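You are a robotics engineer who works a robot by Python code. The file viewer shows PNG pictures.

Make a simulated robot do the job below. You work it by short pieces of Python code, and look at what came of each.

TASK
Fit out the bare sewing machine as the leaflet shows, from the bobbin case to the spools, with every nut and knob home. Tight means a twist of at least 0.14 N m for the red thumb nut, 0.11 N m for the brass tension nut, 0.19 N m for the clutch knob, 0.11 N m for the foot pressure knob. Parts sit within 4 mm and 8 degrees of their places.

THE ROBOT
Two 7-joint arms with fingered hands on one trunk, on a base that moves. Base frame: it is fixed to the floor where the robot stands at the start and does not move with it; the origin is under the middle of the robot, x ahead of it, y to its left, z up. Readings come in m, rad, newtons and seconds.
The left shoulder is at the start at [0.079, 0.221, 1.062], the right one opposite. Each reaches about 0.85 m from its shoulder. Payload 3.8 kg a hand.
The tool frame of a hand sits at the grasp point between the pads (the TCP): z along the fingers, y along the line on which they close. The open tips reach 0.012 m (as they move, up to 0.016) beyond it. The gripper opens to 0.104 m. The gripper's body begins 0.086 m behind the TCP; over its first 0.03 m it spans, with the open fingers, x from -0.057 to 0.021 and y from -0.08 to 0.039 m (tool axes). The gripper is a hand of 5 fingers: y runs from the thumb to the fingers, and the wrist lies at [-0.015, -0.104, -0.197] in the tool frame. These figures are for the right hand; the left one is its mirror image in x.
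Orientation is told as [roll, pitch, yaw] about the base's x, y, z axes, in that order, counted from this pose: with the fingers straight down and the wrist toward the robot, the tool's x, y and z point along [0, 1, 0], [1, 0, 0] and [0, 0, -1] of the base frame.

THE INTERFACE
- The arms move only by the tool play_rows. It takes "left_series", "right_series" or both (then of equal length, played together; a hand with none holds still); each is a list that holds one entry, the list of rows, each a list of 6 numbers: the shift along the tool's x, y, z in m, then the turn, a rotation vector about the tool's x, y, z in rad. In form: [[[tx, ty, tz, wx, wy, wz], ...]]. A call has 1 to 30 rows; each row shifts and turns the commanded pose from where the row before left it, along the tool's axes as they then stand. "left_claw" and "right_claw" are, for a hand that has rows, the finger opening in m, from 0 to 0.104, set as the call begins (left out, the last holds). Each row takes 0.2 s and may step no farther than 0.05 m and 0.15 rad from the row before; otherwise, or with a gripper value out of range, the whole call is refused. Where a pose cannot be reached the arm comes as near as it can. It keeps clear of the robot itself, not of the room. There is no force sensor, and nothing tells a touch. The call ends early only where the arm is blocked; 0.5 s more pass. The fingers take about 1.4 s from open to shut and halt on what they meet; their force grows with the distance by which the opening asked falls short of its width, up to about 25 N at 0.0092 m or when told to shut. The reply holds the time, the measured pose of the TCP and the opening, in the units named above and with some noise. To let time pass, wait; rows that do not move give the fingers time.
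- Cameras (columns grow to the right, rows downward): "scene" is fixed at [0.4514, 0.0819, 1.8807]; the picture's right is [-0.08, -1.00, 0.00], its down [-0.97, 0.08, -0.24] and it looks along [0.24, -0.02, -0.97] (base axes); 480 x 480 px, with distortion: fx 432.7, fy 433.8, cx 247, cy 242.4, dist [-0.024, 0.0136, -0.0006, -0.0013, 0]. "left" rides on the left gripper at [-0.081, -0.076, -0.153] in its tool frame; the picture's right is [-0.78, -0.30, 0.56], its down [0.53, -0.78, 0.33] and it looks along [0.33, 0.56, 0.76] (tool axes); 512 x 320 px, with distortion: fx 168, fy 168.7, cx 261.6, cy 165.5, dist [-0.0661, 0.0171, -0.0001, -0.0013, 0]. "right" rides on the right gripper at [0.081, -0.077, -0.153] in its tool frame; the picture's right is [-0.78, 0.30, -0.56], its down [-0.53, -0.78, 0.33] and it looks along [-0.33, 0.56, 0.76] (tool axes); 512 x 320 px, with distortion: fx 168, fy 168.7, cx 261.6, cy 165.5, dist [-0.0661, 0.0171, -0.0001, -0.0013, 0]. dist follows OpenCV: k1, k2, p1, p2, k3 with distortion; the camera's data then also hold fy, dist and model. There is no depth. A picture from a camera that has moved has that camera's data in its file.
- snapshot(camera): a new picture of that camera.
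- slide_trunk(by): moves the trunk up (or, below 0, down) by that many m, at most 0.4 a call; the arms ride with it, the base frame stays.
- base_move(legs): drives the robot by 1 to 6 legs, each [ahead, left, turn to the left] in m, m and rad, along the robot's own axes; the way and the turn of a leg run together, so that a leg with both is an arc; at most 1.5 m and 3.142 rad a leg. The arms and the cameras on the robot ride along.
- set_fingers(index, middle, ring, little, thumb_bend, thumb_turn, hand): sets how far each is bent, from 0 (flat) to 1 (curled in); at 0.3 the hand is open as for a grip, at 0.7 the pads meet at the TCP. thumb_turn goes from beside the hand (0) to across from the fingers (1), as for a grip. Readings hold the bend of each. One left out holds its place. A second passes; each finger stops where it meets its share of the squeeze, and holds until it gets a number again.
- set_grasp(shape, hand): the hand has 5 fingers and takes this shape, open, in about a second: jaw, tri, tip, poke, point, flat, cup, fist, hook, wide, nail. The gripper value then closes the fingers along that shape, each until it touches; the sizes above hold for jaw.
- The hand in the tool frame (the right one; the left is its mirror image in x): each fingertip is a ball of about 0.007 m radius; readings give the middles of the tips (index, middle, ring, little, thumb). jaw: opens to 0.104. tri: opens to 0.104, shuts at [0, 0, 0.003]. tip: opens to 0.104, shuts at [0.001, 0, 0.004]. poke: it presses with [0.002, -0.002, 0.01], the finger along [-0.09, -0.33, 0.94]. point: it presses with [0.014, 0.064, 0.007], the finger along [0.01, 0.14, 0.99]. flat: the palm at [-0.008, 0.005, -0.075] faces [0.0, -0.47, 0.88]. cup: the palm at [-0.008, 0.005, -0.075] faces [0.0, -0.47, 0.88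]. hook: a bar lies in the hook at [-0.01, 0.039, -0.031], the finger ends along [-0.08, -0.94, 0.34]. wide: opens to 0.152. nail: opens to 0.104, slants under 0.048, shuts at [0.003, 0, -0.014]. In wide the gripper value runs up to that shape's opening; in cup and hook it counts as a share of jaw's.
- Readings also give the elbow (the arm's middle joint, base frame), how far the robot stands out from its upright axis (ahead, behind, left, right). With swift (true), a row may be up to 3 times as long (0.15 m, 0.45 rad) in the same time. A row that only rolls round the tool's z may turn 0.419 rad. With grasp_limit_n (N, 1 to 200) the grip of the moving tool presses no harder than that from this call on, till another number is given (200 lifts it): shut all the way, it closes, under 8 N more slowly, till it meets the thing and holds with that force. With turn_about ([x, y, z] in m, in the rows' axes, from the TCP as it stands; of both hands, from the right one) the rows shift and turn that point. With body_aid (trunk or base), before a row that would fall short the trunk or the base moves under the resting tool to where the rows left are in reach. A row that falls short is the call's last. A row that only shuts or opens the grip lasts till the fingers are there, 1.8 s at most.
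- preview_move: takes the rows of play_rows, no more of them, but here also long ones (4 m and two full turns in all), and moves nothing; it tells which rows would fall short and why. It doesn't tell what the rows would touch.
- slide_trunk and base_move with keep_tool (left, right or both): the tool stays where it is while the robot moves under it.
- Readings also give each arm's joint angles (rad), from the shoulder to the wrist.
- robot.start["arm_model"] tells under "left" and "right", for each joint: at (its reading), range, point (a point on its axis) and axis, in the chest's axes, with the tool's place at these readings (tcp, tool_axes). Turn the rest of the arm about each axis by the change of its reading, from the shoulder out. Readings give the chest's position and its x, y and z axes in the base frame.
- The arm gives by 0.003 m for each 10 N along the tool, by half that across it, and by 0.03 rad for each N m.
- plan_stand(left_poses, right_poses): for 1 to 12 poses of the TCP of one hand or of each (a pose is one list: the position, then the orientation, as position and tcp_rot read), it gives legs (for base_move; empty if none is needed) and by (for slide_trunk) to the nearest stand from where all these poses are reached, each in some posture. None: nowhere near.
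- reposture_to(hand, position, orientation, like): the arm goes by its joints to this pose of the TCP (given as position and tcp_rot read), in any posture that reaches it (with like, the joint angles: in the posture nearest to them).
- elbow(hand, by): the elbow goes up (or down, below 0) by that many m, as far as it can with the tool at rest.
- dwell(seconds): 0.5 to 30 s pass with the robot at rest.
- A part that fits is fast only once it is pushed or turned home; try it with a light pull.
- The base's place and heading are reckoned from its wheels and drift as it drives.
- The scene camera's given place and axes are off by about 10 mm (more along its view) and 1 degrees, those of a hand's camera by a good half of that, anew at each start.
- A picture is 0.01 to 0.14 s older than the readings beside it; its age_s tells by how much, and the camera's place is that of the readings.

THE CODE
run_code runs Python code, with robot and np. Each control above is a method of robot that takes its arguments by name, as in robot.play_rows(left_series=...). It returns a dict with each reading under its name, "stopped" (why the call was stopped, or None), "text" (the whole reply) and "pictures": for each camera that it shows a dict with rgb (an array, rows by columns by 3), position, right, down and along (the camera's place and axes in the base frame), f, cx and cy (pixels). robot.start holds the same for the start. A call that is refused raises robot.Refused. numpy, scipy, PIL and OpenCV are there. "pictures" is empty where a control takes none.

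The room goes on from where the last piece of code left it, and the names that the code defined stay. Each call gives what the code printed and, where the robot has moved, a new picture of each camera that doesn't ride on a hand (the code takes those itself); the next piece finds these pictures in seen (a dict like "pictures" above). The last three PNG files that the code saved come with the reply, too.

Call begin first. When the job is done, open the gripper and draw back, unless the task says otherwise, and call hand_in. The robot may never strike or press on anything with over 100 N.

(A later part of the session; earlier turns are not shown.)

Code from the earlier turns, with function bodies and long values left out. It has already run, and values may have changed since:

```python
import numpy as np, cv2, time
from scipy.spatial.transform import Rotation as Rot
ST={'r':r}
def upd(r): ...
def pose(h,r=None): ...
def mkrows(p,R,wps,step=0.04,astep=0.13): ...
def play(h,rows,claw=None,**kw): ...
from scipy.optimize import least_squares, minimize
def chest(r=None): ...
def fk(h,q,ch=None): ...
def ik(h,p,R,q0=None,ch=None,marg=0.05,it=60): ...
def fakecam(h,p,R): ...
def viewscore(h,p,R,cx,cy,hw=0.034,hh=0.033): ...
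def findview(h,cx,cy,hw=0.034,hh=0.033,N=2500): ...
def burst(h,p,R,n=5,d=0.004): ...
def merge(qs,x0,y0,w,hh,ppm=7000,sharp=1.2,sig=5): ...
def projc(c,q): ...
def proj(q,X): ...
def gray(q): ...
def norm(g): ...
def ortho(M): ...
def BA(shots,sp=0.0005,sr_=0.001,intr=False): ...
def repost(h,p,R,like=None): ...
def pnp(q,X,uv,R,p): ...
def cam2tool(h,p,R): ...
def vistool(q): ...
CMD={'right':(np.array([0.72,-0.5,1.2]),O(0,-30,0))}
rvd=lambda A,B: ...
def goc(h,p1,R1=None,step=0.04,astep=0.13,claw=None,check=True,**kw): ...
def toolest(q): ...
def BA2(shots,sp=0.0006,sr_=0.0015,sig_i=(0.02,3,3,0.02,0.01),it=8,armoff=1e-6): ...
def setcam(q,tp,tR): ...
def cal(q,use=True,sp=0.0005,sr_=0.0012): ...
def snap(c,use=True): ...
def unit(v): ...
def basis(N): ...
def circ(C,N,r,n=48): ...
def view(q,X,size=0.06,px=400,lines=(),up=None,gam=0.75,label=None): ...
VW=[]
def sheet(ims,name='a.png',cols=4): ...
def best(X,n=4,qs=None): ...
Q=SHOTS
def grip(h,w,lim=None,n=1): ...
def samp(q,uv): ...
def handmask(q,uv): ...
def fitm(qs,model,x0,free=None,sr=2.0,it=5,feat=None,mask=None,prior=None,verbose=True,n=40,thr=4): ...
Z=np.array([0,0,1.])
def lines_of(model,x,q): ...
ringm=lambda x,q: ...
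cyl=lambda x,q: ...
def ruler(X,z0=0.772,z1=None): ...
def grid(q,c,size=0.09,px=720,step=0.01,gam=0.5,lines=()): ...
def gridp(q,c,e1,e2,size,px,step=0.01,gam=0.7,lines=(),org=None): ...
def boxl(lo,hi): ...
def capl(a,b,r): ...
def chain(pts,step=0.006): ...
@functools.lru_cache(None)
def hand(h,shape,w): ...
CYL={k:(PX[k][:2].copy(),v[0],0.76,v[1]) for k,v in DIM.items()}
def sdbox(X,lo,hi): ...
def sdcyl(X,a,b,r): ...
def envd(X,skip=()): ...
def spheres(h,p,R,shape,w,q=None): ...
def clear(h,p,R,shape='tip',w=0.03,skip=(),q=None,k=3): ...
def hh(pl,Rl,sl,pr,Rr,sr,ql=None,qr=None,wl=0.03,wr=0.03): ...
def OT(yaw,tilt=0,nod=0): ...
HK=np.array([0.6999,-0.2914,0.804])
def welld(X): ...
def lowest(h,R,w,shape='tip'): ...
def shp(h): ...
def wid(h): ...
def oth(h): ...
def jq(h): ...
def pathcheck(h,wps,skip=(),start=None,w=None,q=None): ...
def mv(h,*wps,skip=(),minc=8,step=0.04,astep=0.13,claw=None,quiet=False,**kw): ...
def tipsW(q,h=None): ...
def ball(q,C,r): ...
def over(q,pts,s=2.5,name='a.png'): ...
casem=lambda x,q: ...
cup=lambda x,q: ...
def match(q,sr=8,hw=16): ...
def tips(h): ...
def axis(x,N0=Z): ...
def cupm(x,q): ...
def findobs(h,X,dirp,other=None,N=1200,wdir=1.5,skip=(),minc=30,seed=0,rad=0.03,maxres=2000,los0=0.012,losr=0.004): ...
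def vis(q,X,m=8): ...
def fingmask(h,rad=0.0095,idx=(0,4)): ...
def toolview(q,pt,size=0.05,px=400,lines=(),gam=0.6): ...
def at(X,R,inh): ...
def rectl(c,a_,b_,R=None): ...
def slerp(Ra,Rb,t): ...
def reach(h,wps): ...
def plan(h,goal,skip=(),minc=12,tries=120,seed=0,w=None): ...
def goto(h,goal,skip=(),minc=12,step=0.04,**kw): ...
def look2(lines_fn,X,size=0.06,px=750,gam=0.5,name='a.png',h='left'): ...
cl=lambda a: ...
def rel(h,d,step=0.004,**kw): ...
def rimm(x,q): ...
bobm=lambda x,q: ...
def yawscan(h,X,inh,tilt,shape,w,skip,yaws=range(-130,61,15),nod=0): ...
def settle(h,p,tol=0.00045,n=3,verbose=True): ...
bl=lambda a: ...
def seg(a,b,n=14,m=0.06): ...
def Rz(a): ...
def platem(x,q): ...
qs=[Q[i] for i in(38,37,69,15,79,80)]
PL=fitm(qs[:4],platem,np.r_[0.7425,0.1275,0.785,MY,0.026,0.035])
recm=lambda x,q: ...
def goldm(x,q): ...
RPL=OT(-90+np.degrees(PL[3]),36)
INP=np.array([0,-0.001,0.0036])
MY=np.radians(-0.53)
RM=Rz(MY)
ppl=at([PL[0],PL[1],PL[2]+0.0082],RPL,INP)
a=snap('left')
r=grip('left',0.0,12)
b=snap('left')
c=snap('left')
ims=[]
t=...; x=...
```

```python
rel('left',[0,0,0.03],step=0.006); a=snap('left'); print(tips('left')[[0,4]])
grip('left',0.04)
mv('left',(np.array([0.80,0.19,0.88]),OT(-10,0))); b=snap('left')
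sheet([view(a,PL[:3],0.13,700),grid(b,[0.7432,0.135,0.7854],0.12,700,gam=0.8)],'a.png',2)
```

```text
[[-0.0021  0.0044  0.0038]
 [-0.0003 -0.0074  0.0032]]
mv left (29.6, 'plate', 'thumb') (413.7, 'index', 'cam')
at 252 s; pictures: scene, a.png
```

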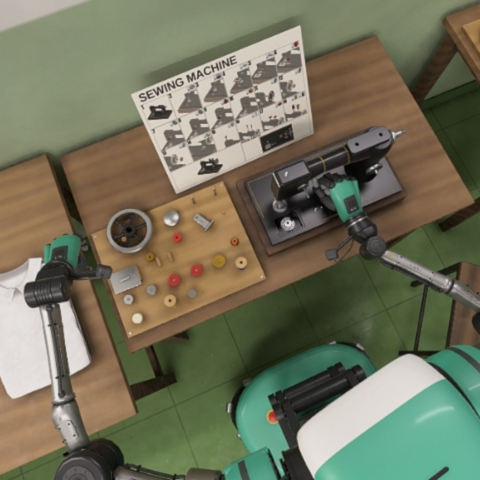

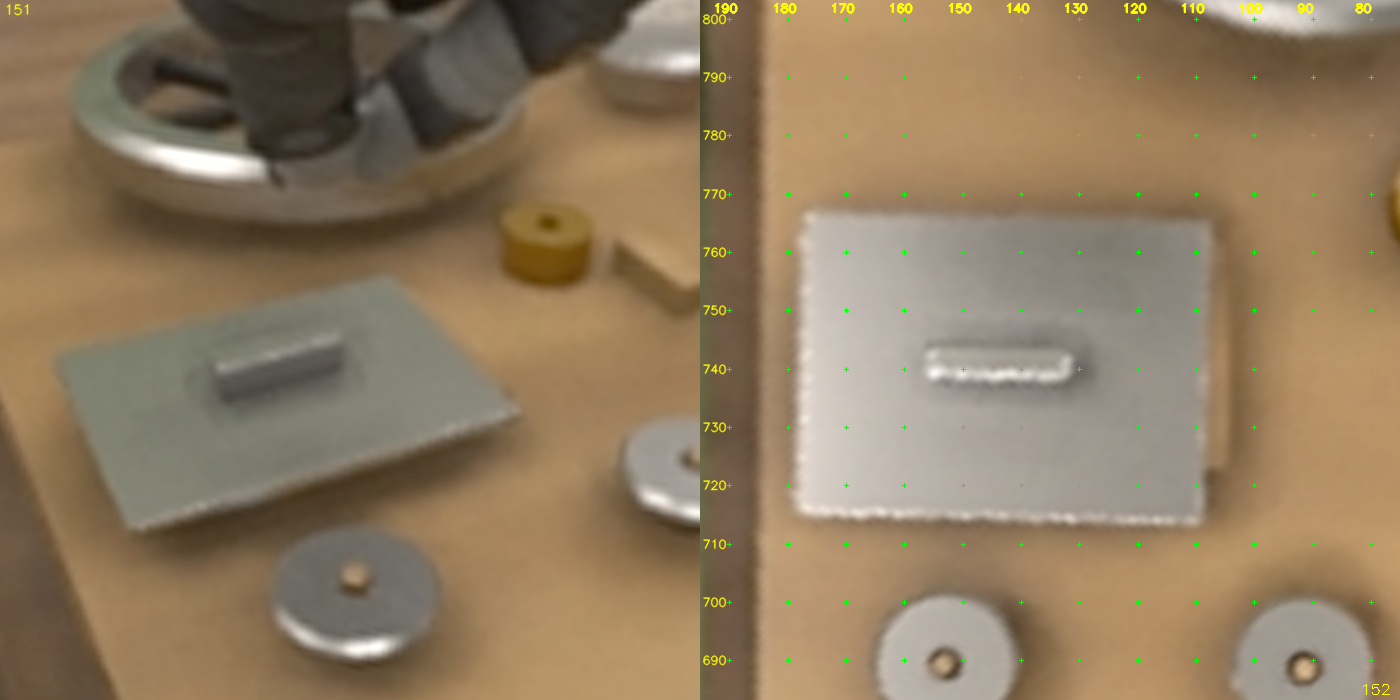

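```python
PL2=fitm([b],platem,np.r_[0.7405,0.1432,0.7854,-0.02,PL[4:]],[0,1,3]); print(np.degrees(PL2[3]))
RPL=OT(-90+np.degrees(PL2[3]),36); INP=np.array([0,-0.001,0.0036])
pp2=at([PL2[0],PL2[1]-0.004,0.7854+0.0004],RPL,INP)
print(clear('left',pp2,RPL,'tip',0.09,('plate',)),clear('left',pp2+[0,-0.012,0],RPL,'tip',0.09,('plate',)))
Rw=OT(-90.53,36); print(clear('left',at([*HK[:2],0.825],Rw,INP),Rw,'tip',0.075,k=4))
grip('left',0.09); goto('left',(pp2+[0,0,0.03],RPL)); mv('left',pp2,step=0.008,skip=('plate','board'),minc=3); a=snap('left'); print((a['vp']-pp2)*1e3,tips('left')[[0,4]]); t=tipsW(a); print(t[[0,4]])
sheet([view(a,PL2[:3],0.13,800,lines_of(platem,PL2,a)+[ball(a,t[0],0.007),ball(a,t[4],0.0075)])],'a.png',1)
```

```text
fit [ 0.7401  0.1431  0.7854 -0.0241  0.0258  0.0348] n 56 med px 0.17
-1.3825853148111333
[(4.5, 'board', 'index'), (18.5, 'table', 'index'), (19.2, 'brassnut', 'index')] [(4.5, 'board', 'index'), (14.0, 'brassnut', 'index'), (18.5, 'table', 'index')]
[(1.2, 'bed', 'index'), (18.2, 'tstud', 'palm'), (20.7, 'plinth', 'index'), (22.9, 'head', 'little')]
mv left (15.5, 'plate', 'index') (405.7, 'index', 'cam')
mv left (18.1, 'brassnut', 'index') (406.4, 'index', 'cam')
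[0.5997 0.3238 0.5618] [[-0.0002  0.0514  0.0046]
 [-0.0008 -0.0525  0.0027]]
[[0.74   0.087  0.7858]
 [0.7406 0.1909 0.7862]]
at 257 s; pictures: scene, a.png
```

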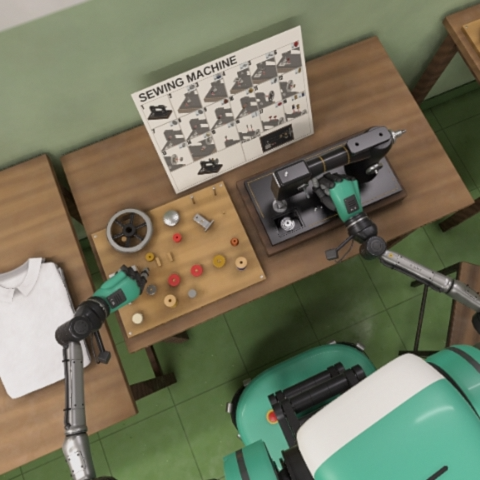

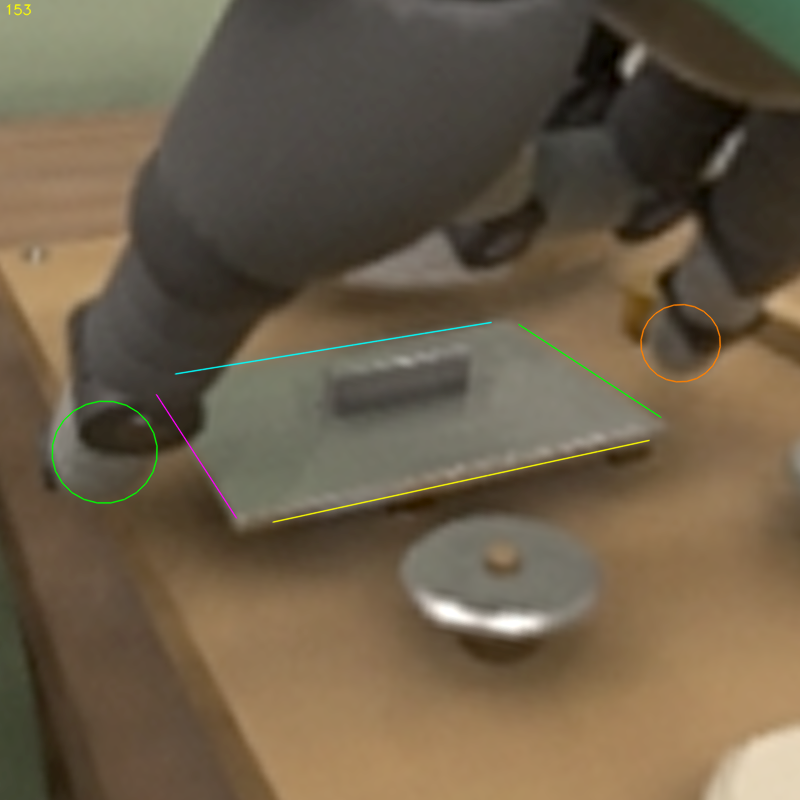

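```python
rel('left',[0,-0.012,0],step=0.003); a=snap('left')
r=grip('left',0.0,5); print(r['left_grip_width'],tips('left')[[0,4]]); b=snap('left'); t=tipsW(b); print(t[[0,4]])
x0=PL2.copy(); x0[1]=(t[0,1]+t[4,1])/2
rel('left',[0,0,0.006],step=0.002); c=snap('left'); print(ST['r']['left_grip_width'],tips('left')[[0,4]])
ims=[]
for q in(a,b,c):
    x=x0.copy()
    if q is c: x[:3]+=c['vp']-b['vp']
    ims.append(view(q,x[:3],0.11,520,lines_of(platem,x,q)))
sheet(ims,'a.png',3)
```

```text
0.0683 [[ 0.0008  0.0377  0.0041]
 [ 0.0002 -0.042   0.0031]]
[[0.7408 0.0882 0.7874]
 [0.7413 0.1679 0.7872]]
0.0498 [[ 0.0005  0.0302  0.0041]
 [ 0.0004 -0.0346  0.0025]]
at 262 s; pictures: scene, a.png
```

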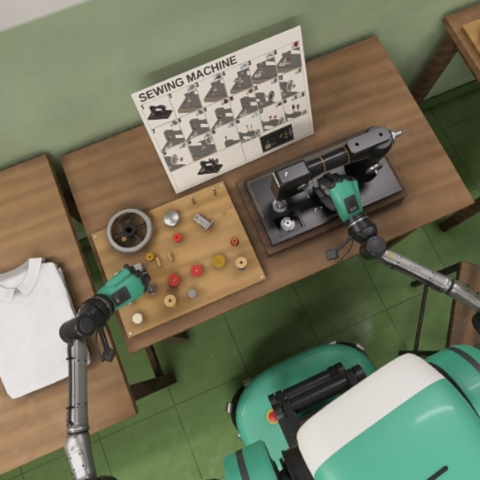

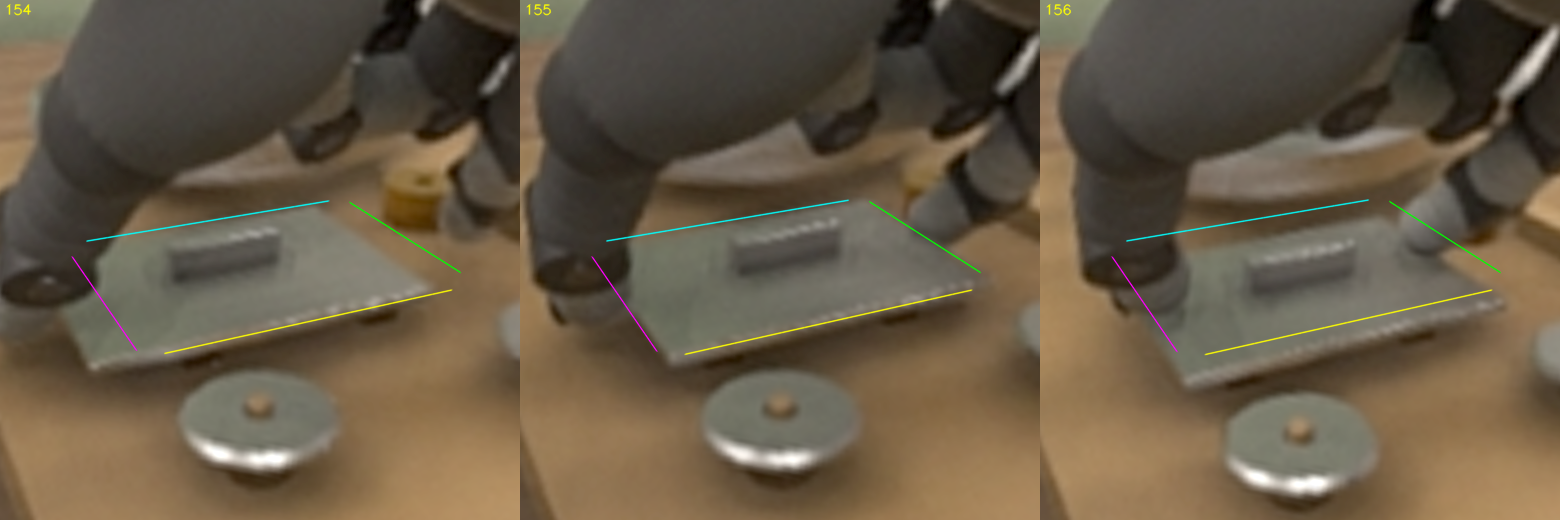

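```python
grip('left',0.05); rel('left',[0,0,0.02],step=0.007); grip('left',0.082); a=snap('left')
mv('left',(np.array([0.79,0.17,0.87]),OT(-45,10))); b=snap('left')
sheet([view(a,PL[:3],0.13,700),grid(b,[0.7432,0.13,0.7854],0.12,700,gam=0.8)],'a.png',2)
```

```text
mv left (17.8, 'plate', 'index') (402.6, 'index', 'cam')
at 266 s; pictures: scene, a.png
```

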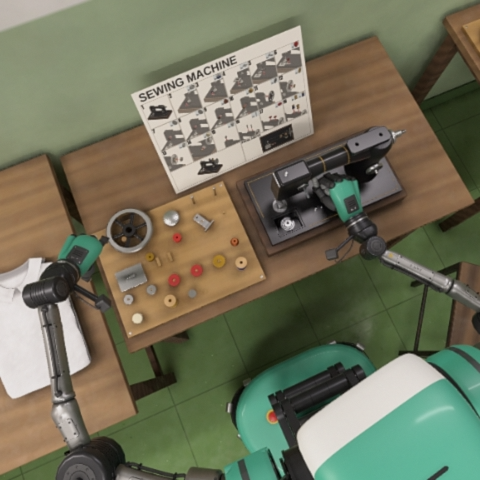

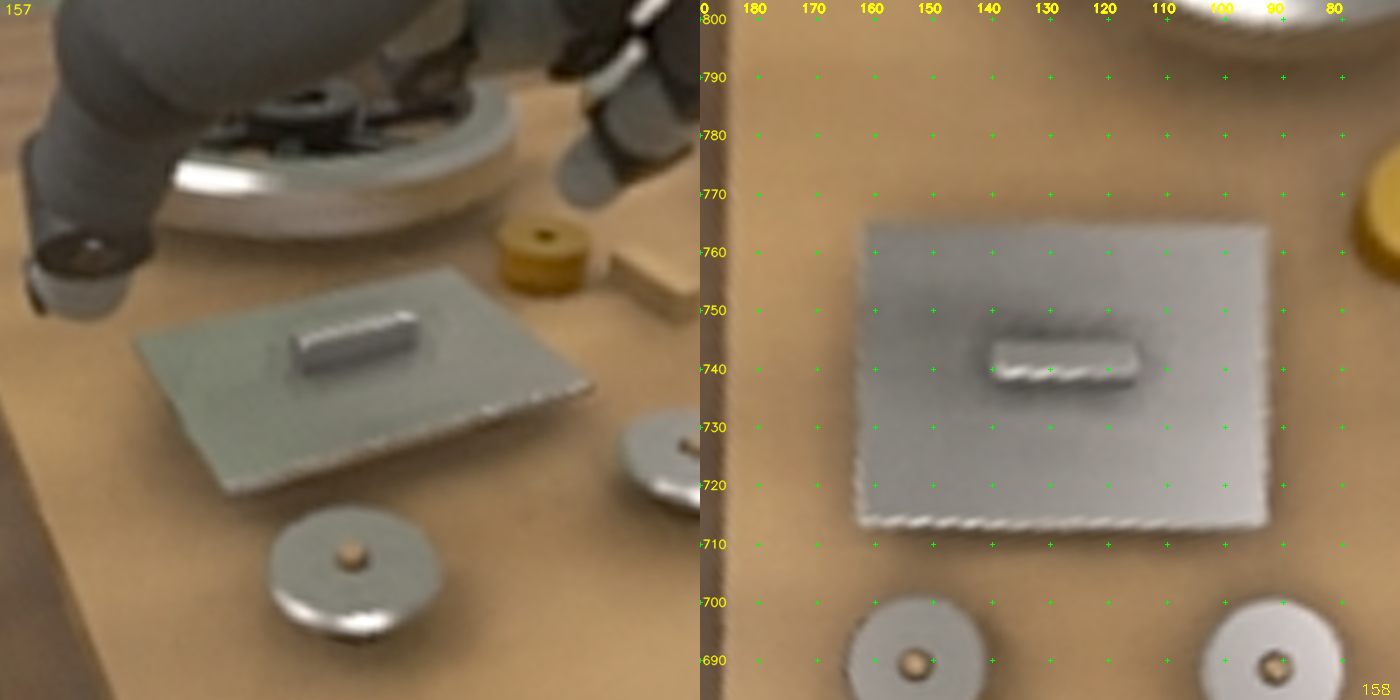

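```python
PL2=fitm([b],platem,np.r_[0.739,0.1275,0.7854,-0.01,PL[4:]],[0,1,3]); print(np.degrees(PL2[3]))
RPL=OT(-90+np.degrees(PL2[3]),36); INP=np.array([0.0004,-0.0015,0.0036])
pp2=at([PL2[0],PL2[1],0.7838],RPL,INP)
goto('left',(pp2+[0,0,0.025],RPL)); mv('left',pp2,step=0.006,skip=('plate','board'),minc=3); a=settle('left',pp2); print(tipsW(a)[[0,4]])
r=grip('left',0.0,6); print(r['left_grip_width'],tips('left')[[0,4]]); b=snap('left'); t=tipsW(b); print(t[[0,4]])
x0=PL2.copy(); x0[1]=(t[0,1]+t[4,1])/2
rel('left',[0,0,0.006],step=0.002); c=snap('left'); print(ST['r']['left_grip_width'],tips('left')[[0,4]])
ims=[]
for q in(a,b,c):
    x=x0.copy()
    if q is c: x[:3]+=c['vp']-b['vp']
    ims.append(view(q,x[:3],0.11,520,lines_of(platem,x,q)))
sheet(ims,'a.png',3)
```

```text
fit [ 0.739   0.1279  0.7854 -0.0048  0.0258  0.0348] n 56 med px 0.12
-0.27370572848221664
mv left (9.6, 'plate', 'index') (396.4, 'index', 'cam')
mv left (15.0, 'brassnut', 'index') (397.6, 'index', 'cam')
settle err mm [ 0.1  -0.06 -0.14] nm 73 it 1
[[0.7391 0.0787 0.7833]
 [0.7385 0.1746 0.7839]]
0.0679 [[-0.0004  0.0378  0.0049]
 [ 0.     -0.0427  0.003 ]]
[[0.7389 0.0887 0.7825]
 [0.7385 0.1692 0.7841]]
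0.0677 [[-0.0004  0.0378  0.0049]
 [ 0.     -0.0427  0.003 ]]
at 273 s; pictures: scene, a.png
```

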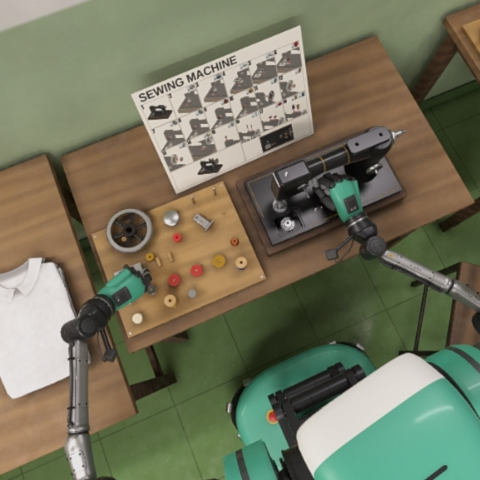

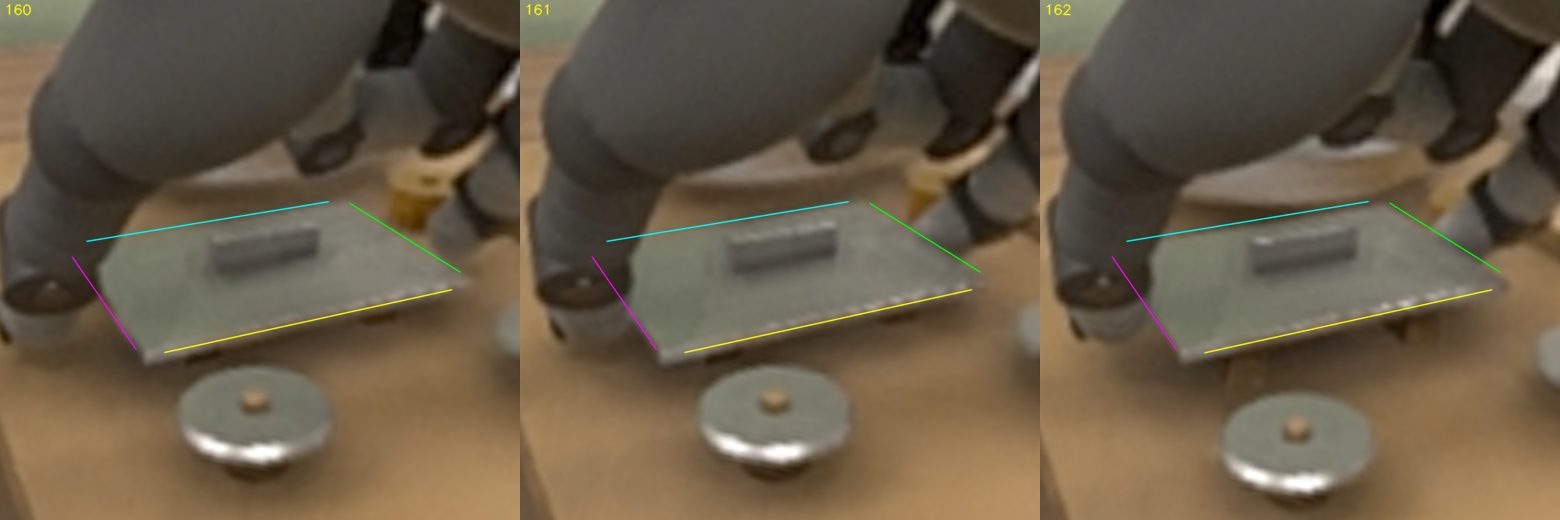

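```python
del CYL['plate']
INPL=b['vR'].T@(x0[:3]-b['vp']); RH=Rz(MY-PL2[3])@RPL
RECC=np.array([0.6999,-0.2915,0.8165])
pw=at(RECC+Z*0.010,RH,INPL)
print(hh(pw,RH,'tip',*CMD['right'],'fist',wl=0.075))
rel('left',[0,0,0.03],step=0.01); mv('left',CMD['left'][0]+[0,0,0.06],step=0.02)
p,R=CMD['right']; mv('right',p+[-0.012,-0.016,0.004],minc=10)
mv('left',(np.array([0.66,-0.2,0.885]),RH),pw+[-0.02,0.01,0.035],step=0.025); mv('left',pw+[0,0,0.008],step=0.008,minc=5)
def pstate(a): return np.r_[a['vp']+a['vR']@INPL,MY,PL[4:],0,0]
pl=lambda a:[rectl(RECC,0.0267,0.0355),rectl(pstate(a)[:3],PL[4],PL[5])]
a,c=look2(pl,RECC+Z*0.008,size=0.11,px=800)
```

```text
(np.float64(30.1), 'palm', 'cam')
mv left (45.6, 'brassnut', 'index') (399.5, 'index', 'cam')
mv right (15.7, 'pillar', 'fing') (410.2, 'cam', 'index')
mv left (22.2, 'tstud', 'little') (46.9, 'index', 'cam')
mv left (9.0, 'bed', 'index') (46.6, 'index', 'cam')
nm 27 36 vp-cmd [ 1.3878 -0.518   2.9758] w 0.0681 [  0.4  36.9   4.    0.  -43.6   2.1]
at 281 s; pictures: scene, a.png
```

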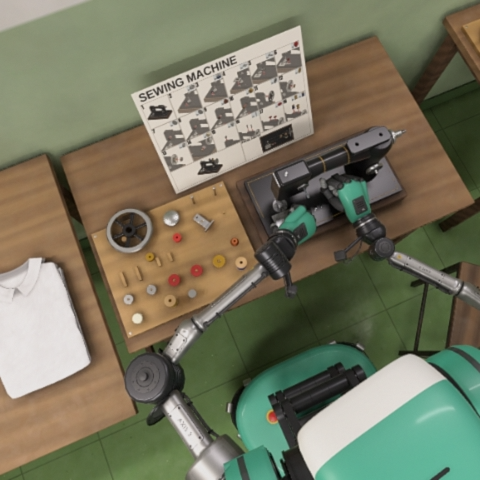

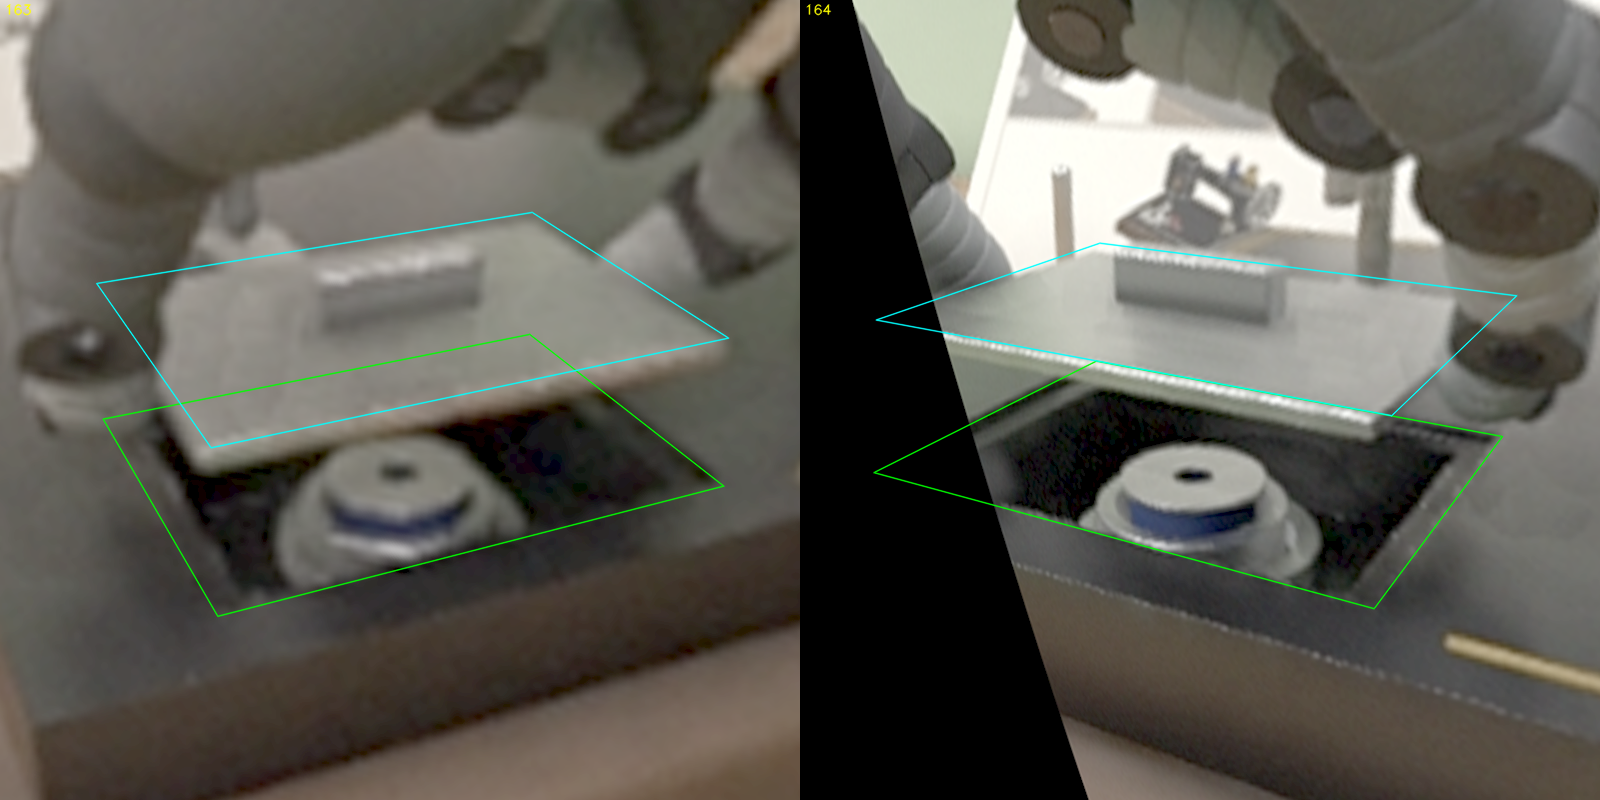

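```python
print(pose('left')[0]-CMD['left'][0],a['dx'],rvd(a['vR'],RH))
upd(robot.dwell(seconds=1)); a=snap('left'); c=snap('right'); print(pose('left')[0]-CMD['left'][0],a['vp']-CMD['left'][0],ST['r']['chest position'])
def platem2(x,q):
    R=Rz(x[3])@Rot.from_rotvec([x[6],x[7],0]).as_matrix(); P=rectl(x[:3],x[4],x[5],R); out=[]
    for i in range(4):
        s=seg(P[i],P[i+1],20,0.03); o=(P[i]+P[i+1])/2-x[:3]
        if (q['position']-s[10])@o>0: s=s-R[:,2]*0.0022
        out.append((s,'all',0))
    return out
x=fitm([a,c],platem2,pstate(a)+[-0.001,0.001,-0.001,0,0,0,0,0],[0,1,2,3,6,7],mask=fingmask('left',0.014),sr=3); print((x[:3]-RECC)*1e3,np.degrees(x[[3,6,7]]))
xr=fitm([c],recm,np.r_[RECC,MY,0.0267,0.0355],[0,1],verbose=True)
sheet([view(q,RECC+Z*0.008,0.11,800,lines_of(platem2,x,q)+[rectl(RECC,0.0267,0.0355)],gam=0.5) for q in(a,c)],'a.png',2)
```

```text
[ 0.0023 -0.0009  0.0031] [-0.0001  0.      0.0002 -0.0006 -0.0002  0.0004] [0.0009 0.0014 0.0049]
[ 0.0024 -0.0007  0.0032] [ 0.0015 -0.0003  0.003 ] [0.2284, -0.1288, 1.0732]
fit [ 0.7007 -0.2909  0.8368 -0.0211  0.0258  0.0348  0.0002  0.0179] n 71 med px 0.14
[ 0.8079  0.5911 20.2827] [-1.2094  0.0103  1.0238]
fit [ 0.6999 -0.2908  0.8165 -0.0093  0.0267  0.0355] n 40 med px 0.25
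at 282 s; pictures: scene, a.png
```

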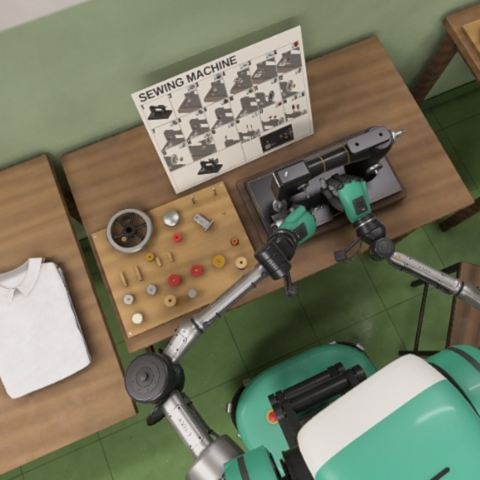

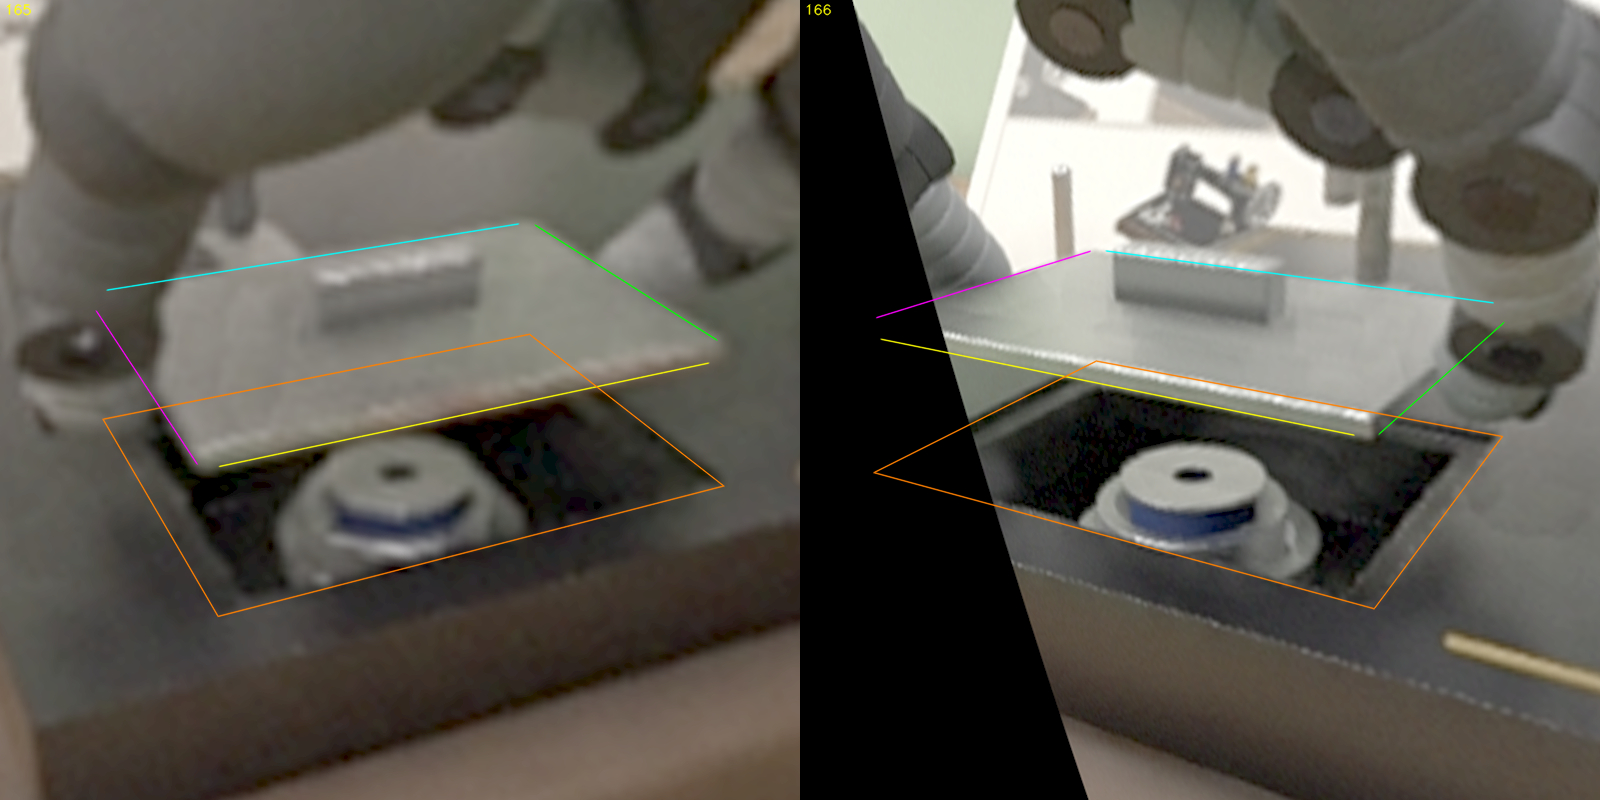

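```python
def adj(h,d=(0,0,0),rv=(0,0,0),about=None,step=0.004,astep=0.03,**kw):
    p,R=CMD[h]; dR=Rot.from_rotvec(rv).as_matrix(); about=p if about is None else np.array(about)
    p1=about+dR@(p-about)+np.array(d,float); R1=dR@R; r=play(h,mkrows(p,R,[(p1,R1)],step,astep),**kw); CMD[h]=(p1,R1); return r
RECC[1]=-0.2912
def platefit(x):
    a=snap('left'); c=snap('right'); x=fitm([a,c],platem2,x,[0,1,2,3,6,7],mask=fingmask('left',0.014),sr=2.5); print((x[:3]-RECC)*1e3,np.degrees(x[[3,6,7]]),(a['vp']-CMD['left'][0])*1e3)
    sheet([view(q,RECC+Z*0.006,0.11,800,lines_of(platem2,x,q)+[rectl(RECC,0.0267,0.0355)],gam=0.5) for q in(a,c)],'a.png',2); return x
d=np.array([-0.0008,-0.0003,-0.008]); adj('left',d,[0,0,np.radians(0.7)],x[:3],step=0.003); x[:3]+=d; x[3]=MY
x=platefit(x)
```

```text
fit [ 0.7017 -0.2924  0.8288  0.0187  0.0258  0.0348  0.0035 -0.0092] n 64 med px 0.18
[ 1.8032 -1.1744 12.2913] [ 1.0739  0.1982 -0.5244] [0.7036 0.3633 3.9384]
at 283 s; pictures: scene, a.png
```

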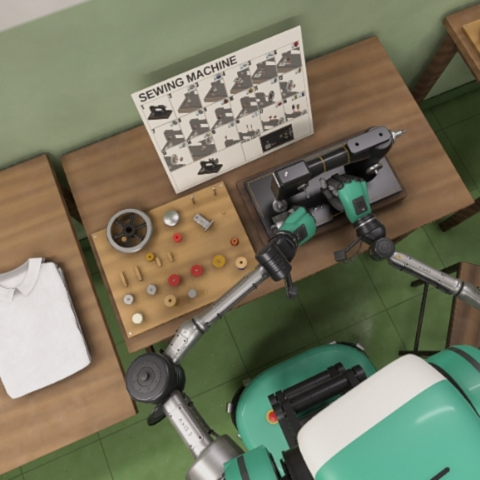

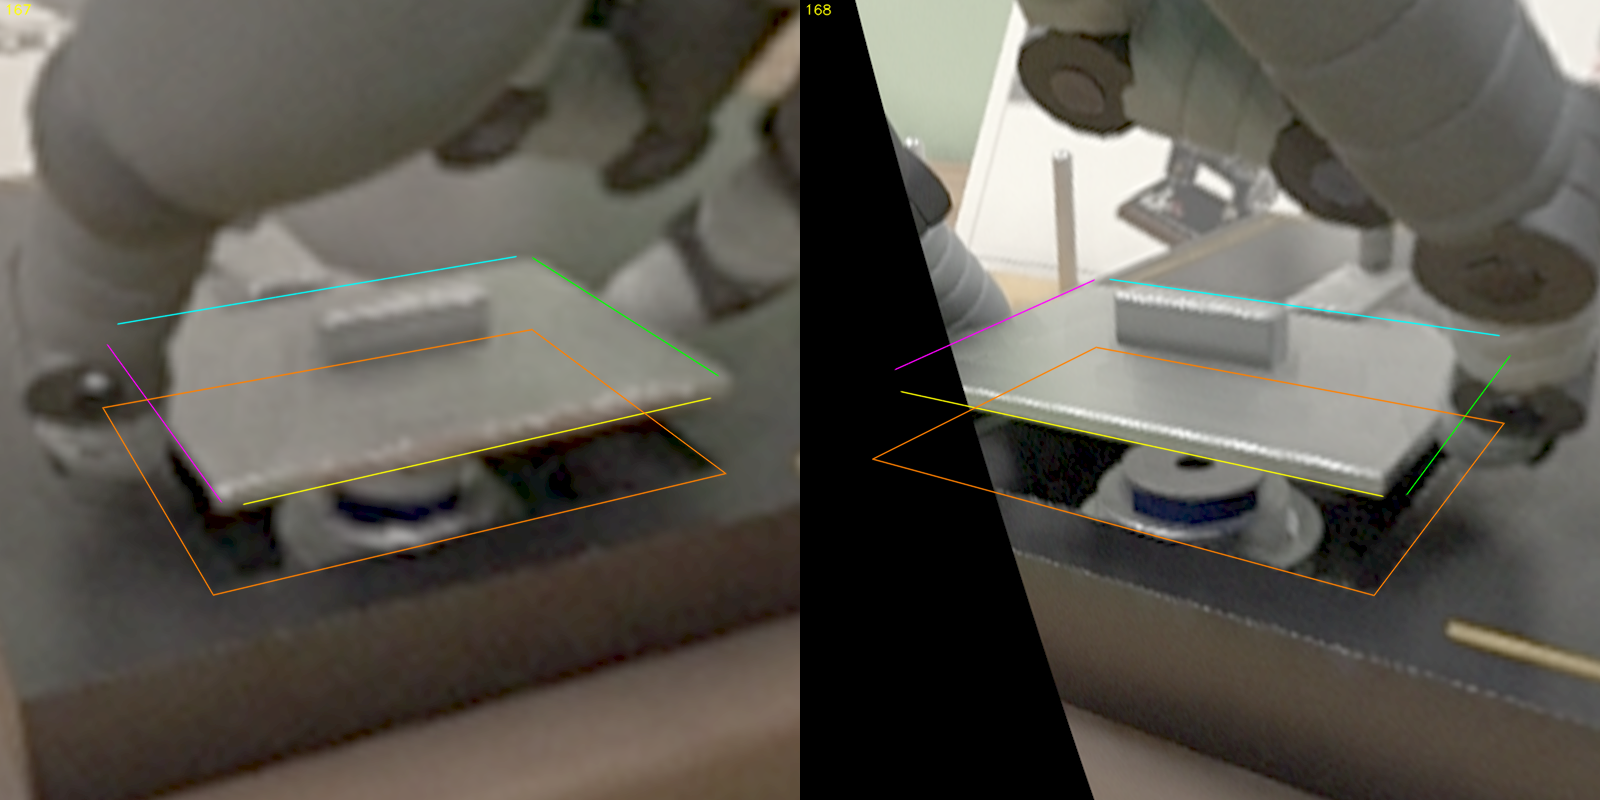

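```python
def vray(k,x,y):
    "k: index into VW (negative ok); x,y within that tile"
    q,o,e1,e2,ppm=VW[k]; P=o+e1*x/ppm+e2*y/ppm; return q['position'],unit(P-q['position'])
def rayres(ry,X): o,d=ry; v=X-o; return v-d*(v@d)
def vtri(*rs):
    A=np.zeros((3,3));b=np.zeros(3)
    for o,d in rs: M=np.eye(3)-np.outer(d,d);A+=M;b+=M@o
    X=np.linalg.solve(A,b); return X,np.array([np.linalg.norm(rayres(r,X)) for r in rs])*1e3
def pfit(picks,x):
    def f(y):
        R=Rz(y[3])@Rot.from_rotvec([y[4],y[5],0]).as_matrix()
        return np.concatenate([rayres(r,y[:3]+R@np.array(P))/0.0002 for r,P in picks]+[y[4:6]/0.015])
    s=least_squares(f,np.r_[x[:4],0,0],x_scale=0.001); print((s.x[:3]-RECC)*1e3,np.degrees(s.x[3:]),np.abs(s.fun).max()*0.2); return s.x
A_,B_=0.0258,0.0348
picks=[(vray(-2,222,491),(-A_,B_,0)),(vray(-2,728,379),(-A_,-B_,0)),(vray(-2,525,256),(A_,-B_,0)),(vray(-1,583,477),(-A_,-B_,0)),(vray(-1,308,280),(A_,B_,0))]
y=pfit(picks,x)
x=np.r_[y[:4],A_,B_,y[4:]]
a,c=VW[-2][0],VW[-1][0]
x2=fitm([a,c],platem2,x,[0,1,2,3,6,7],mask=lambda q,P,j:fingmask('left',0.014)(q,P,j)&(not(q is c and j==0)),sr=1.5); print((x2[:3]-RECC)*1e3,np.degrees(x2[[3,6,7]]))
sheet([view(q,RECC+Z*0.006,0.11,800,lines_of(platem2,x2,q)+[rectl(RECC,0.0267,0.0355)],gam=0.5) for q in(a,c)],'a.png',2)
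```

```text
[ 1.8839 -0.9143 12.162 ] [-0.2585 -0.38    0.075 ] 1.041831824925718
fit [ 0.7017 -0.2924  0.8288  0.0191  0.0258  0.0348  0.0045 -0.0099] n 62 med px 0.15
[ 1.8423 -1.2459 12.2589] [ 1.0926  0.2551 -0.5644]
at 283 s; pictures: a.png
```

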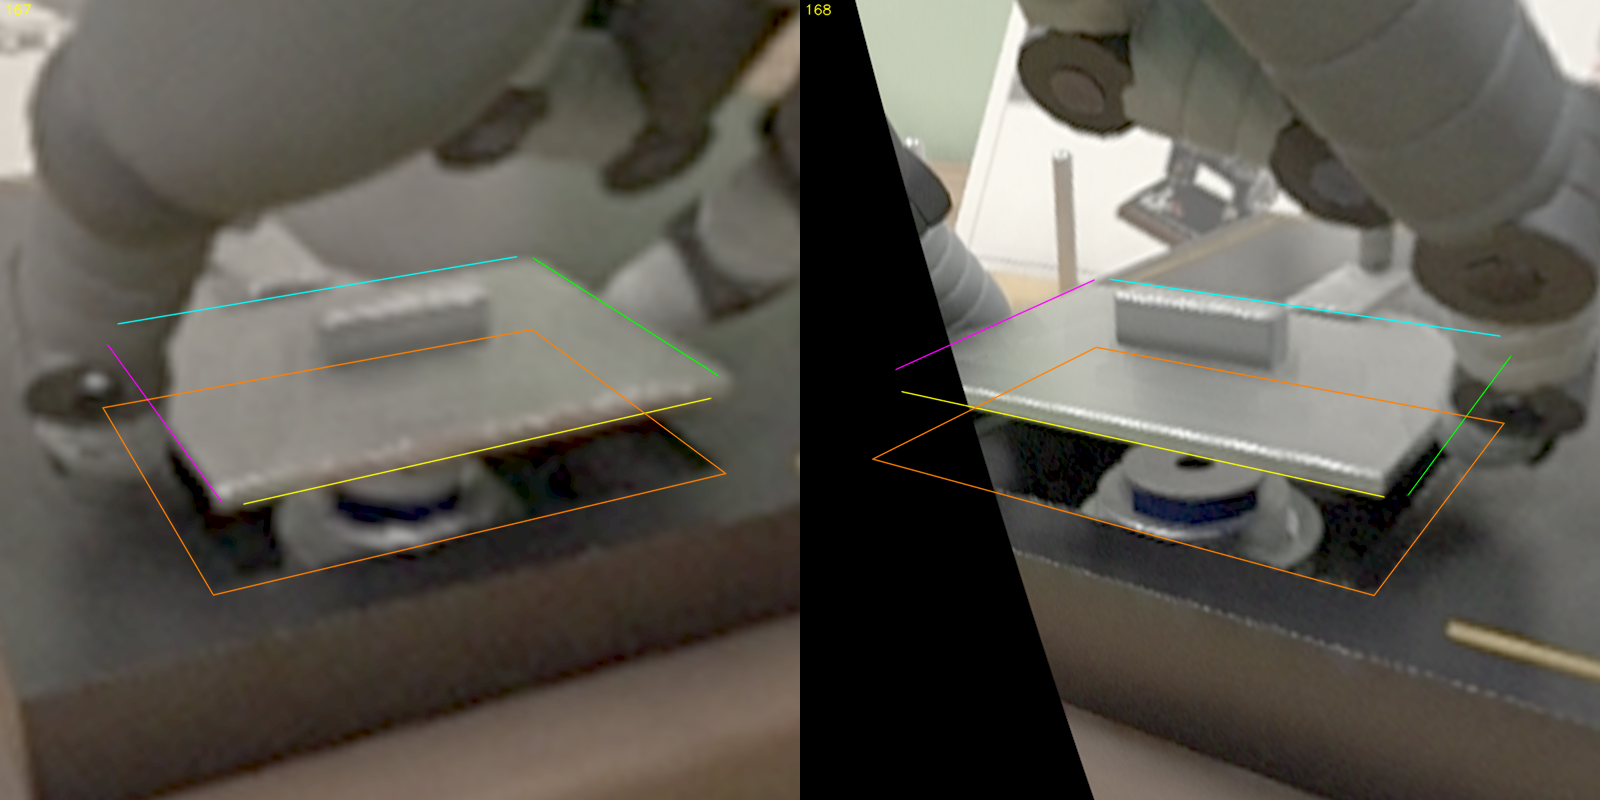

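```python
X,e=vtri(vray(-2,728,379),vray(-1,583,477)); print('FR corner',RM.T@(X-RECC)*1e3,e)
X,e=vtri(vray(-2,323,322),vray(-1,318,294)); print('handle top FL',RM.T@(X-RECC)*1e3,e)
X,e=vtri(vray(-2,486,292),vray(-1,473,314)); print('handle top FR',RM.T@(X-RECC)*1e3,e)
print(a['position'],c['position'],a['nm'],c['nm'],a['dx'],c['dx'])
sheet([view(q,RECC+Z*0.014,0.05,800,[np.array([RECC-Z*0.02,RECC+Z*0.03])],gam=0.6) for q in(a,c)],'a.png',2)
```

```text
FR corner [-25.4636 -35.2575  13.2149] [0.1166 0.1166]
handle top FL [-1.8226 11.694  20.1192] [0.1908 0.1908]
handle top FR [ -2.1664 -11.7316  20.7193] [0.0915 0.0915]
[ 0.5381 -0.2172  0.909 ] [ 0.5779 -0.3571  0.8771] 25 34 [ 0.0002 -0.0002  0.0008  0.0003 -0.0008 -0.0004] [ 0.0003 -0.0003  0.0006 -0.0005 -0.0011 -0.0008]
at 283 s; pictures: a.png
```

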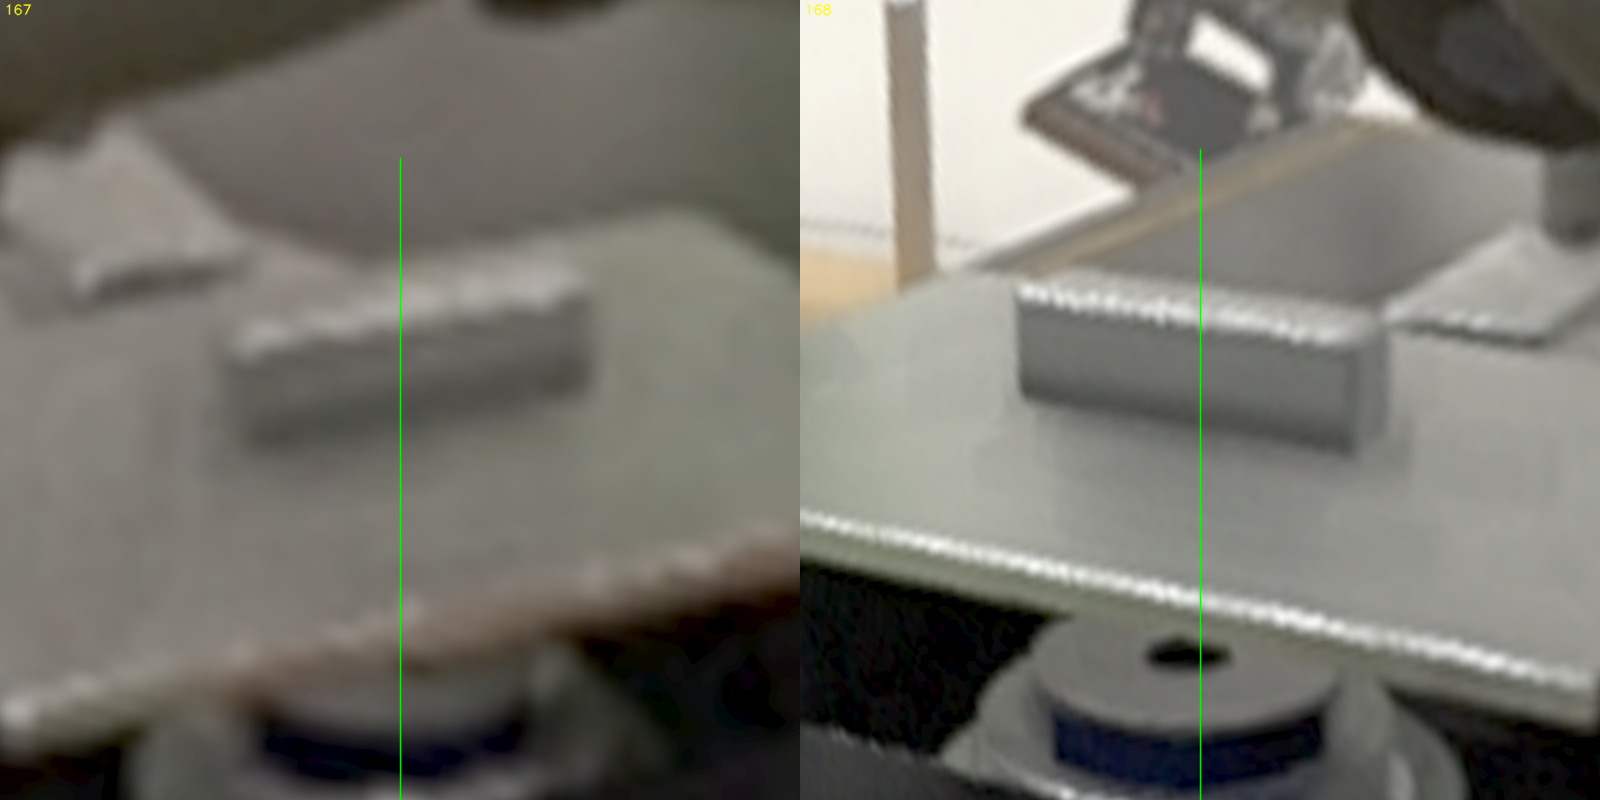

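```python
rel('left',[-0.0004,0.0001,-0.003],step=0.001); a=snap('left'); print((a['vp']-CMD['left'][0])*1e3)
grip('left',0.080); rel('left',[0,0,0.015],step=0.006)
a,c=look2(lambda a:[rectl(RECC,0.0267,0.0355)],RECC,size=0.11,px=800)
```

```text
[ 0.9461 -0.7317  4.0361]
nm 29 34 vp-cmd [ 0.9218 -0.2229  3.5043] w 0.0815 [  0.   45.2   4.3   0.2 -48.1   3.8]
at 287 s; pictures: scene, a.png
```

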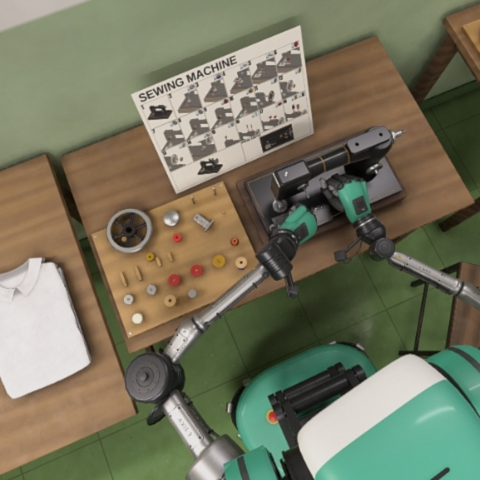

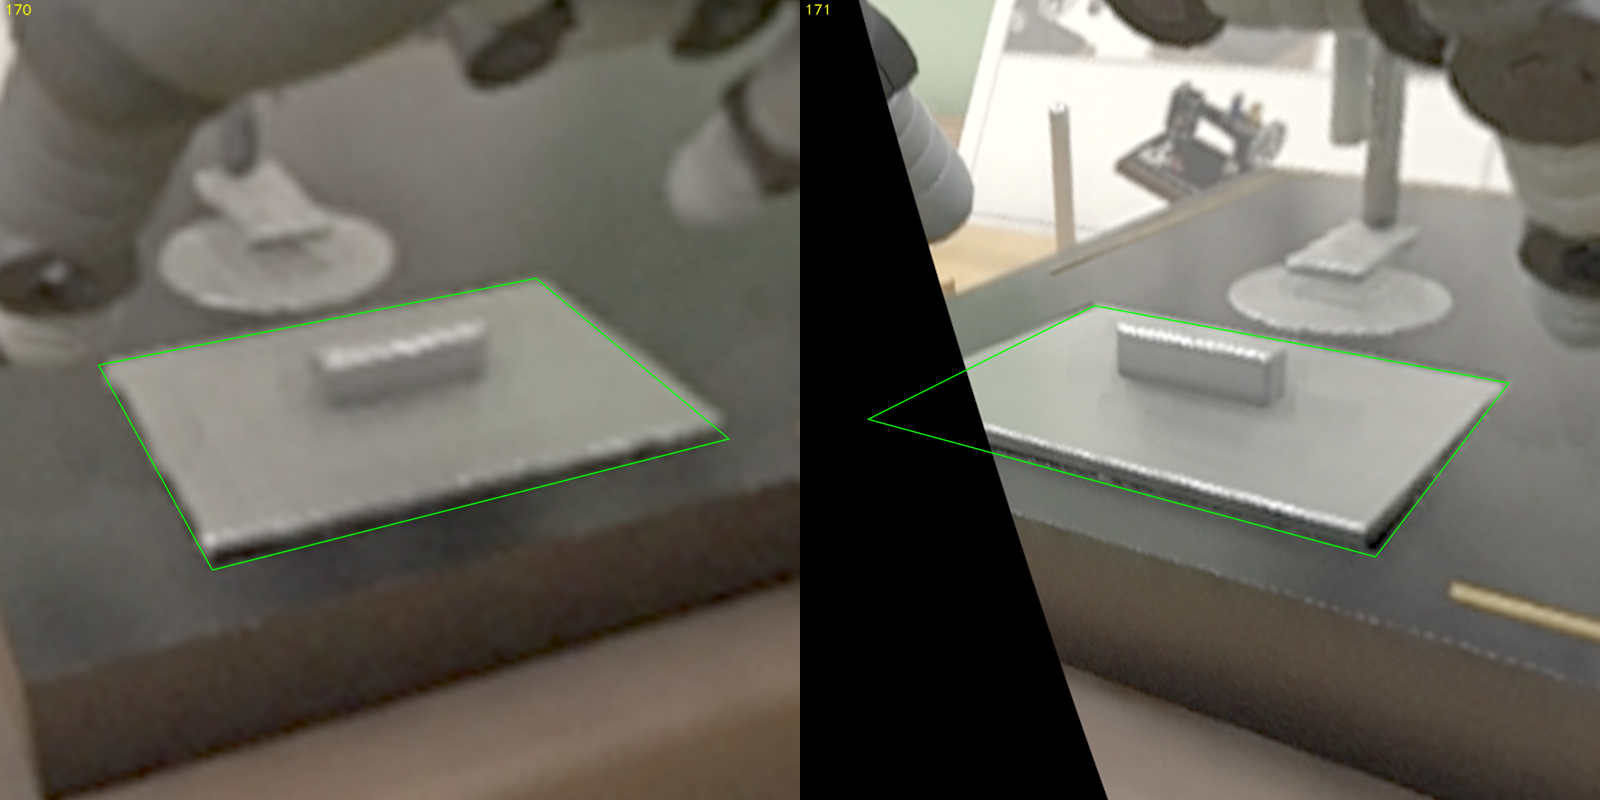

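```python
def resync(h):
    "take the reading as the commanded pose when they have drifted apart in free air"
    a=snap(h); print('resync',(a['vp']-CMD[h][0])*1e3,rvd(a['vR'],CMD[h][1])); CMD[h]=(a['vp'].copy(),CMD[h][1])
mv('left',CMD['left'][0]+[-0.03,0.04,0.03],claw=0.004); mv('left',(np.array([0.75,-0.17,0.89]),OT(-10,0,20))); resync('left'); b=snap('left')
sheet([grid(b,RECC+Z*0.001,0.09,800,gam=0.6,lines=[rectl(RECC,0.0267,0.0355)]),view(b,RECC,0.1,800,gam=0.5)],'a.png',2)
```

```text
mv left (19.7, 'tstud', 'little') (48.8, 'index', 'cam')
Traceback (most recent call last):
  File "code82", line 5, in <module>
    mv('left',CMD['left'][0]+[-0.03,0.04,0.03],claw=0.004); mv('left',(np.array([0.75,-0.17,0.89]),OT(-10,0,20))); resync('left'); b=snap('left')
                                                            ~~^^^^^^^^^^^^^^^^^^^^^^^^^^^^^^^^^^^^^^^^^^^^^^^^^^^
  File "code37", line 23, in mv
    if c[0]<minc or ch[0]<10: raise RuntimeError('clearance %s %s'%(c,ch))
                              ^^^^^^^^^^^^^^^^^^^^^^^^^^^^^^^^^^^^^^^^^^^^
RuntimeError: clearance (7.6, 'head', 'index') (66.9, 'index', 'cam')
at 288 s; pictures: scene
```

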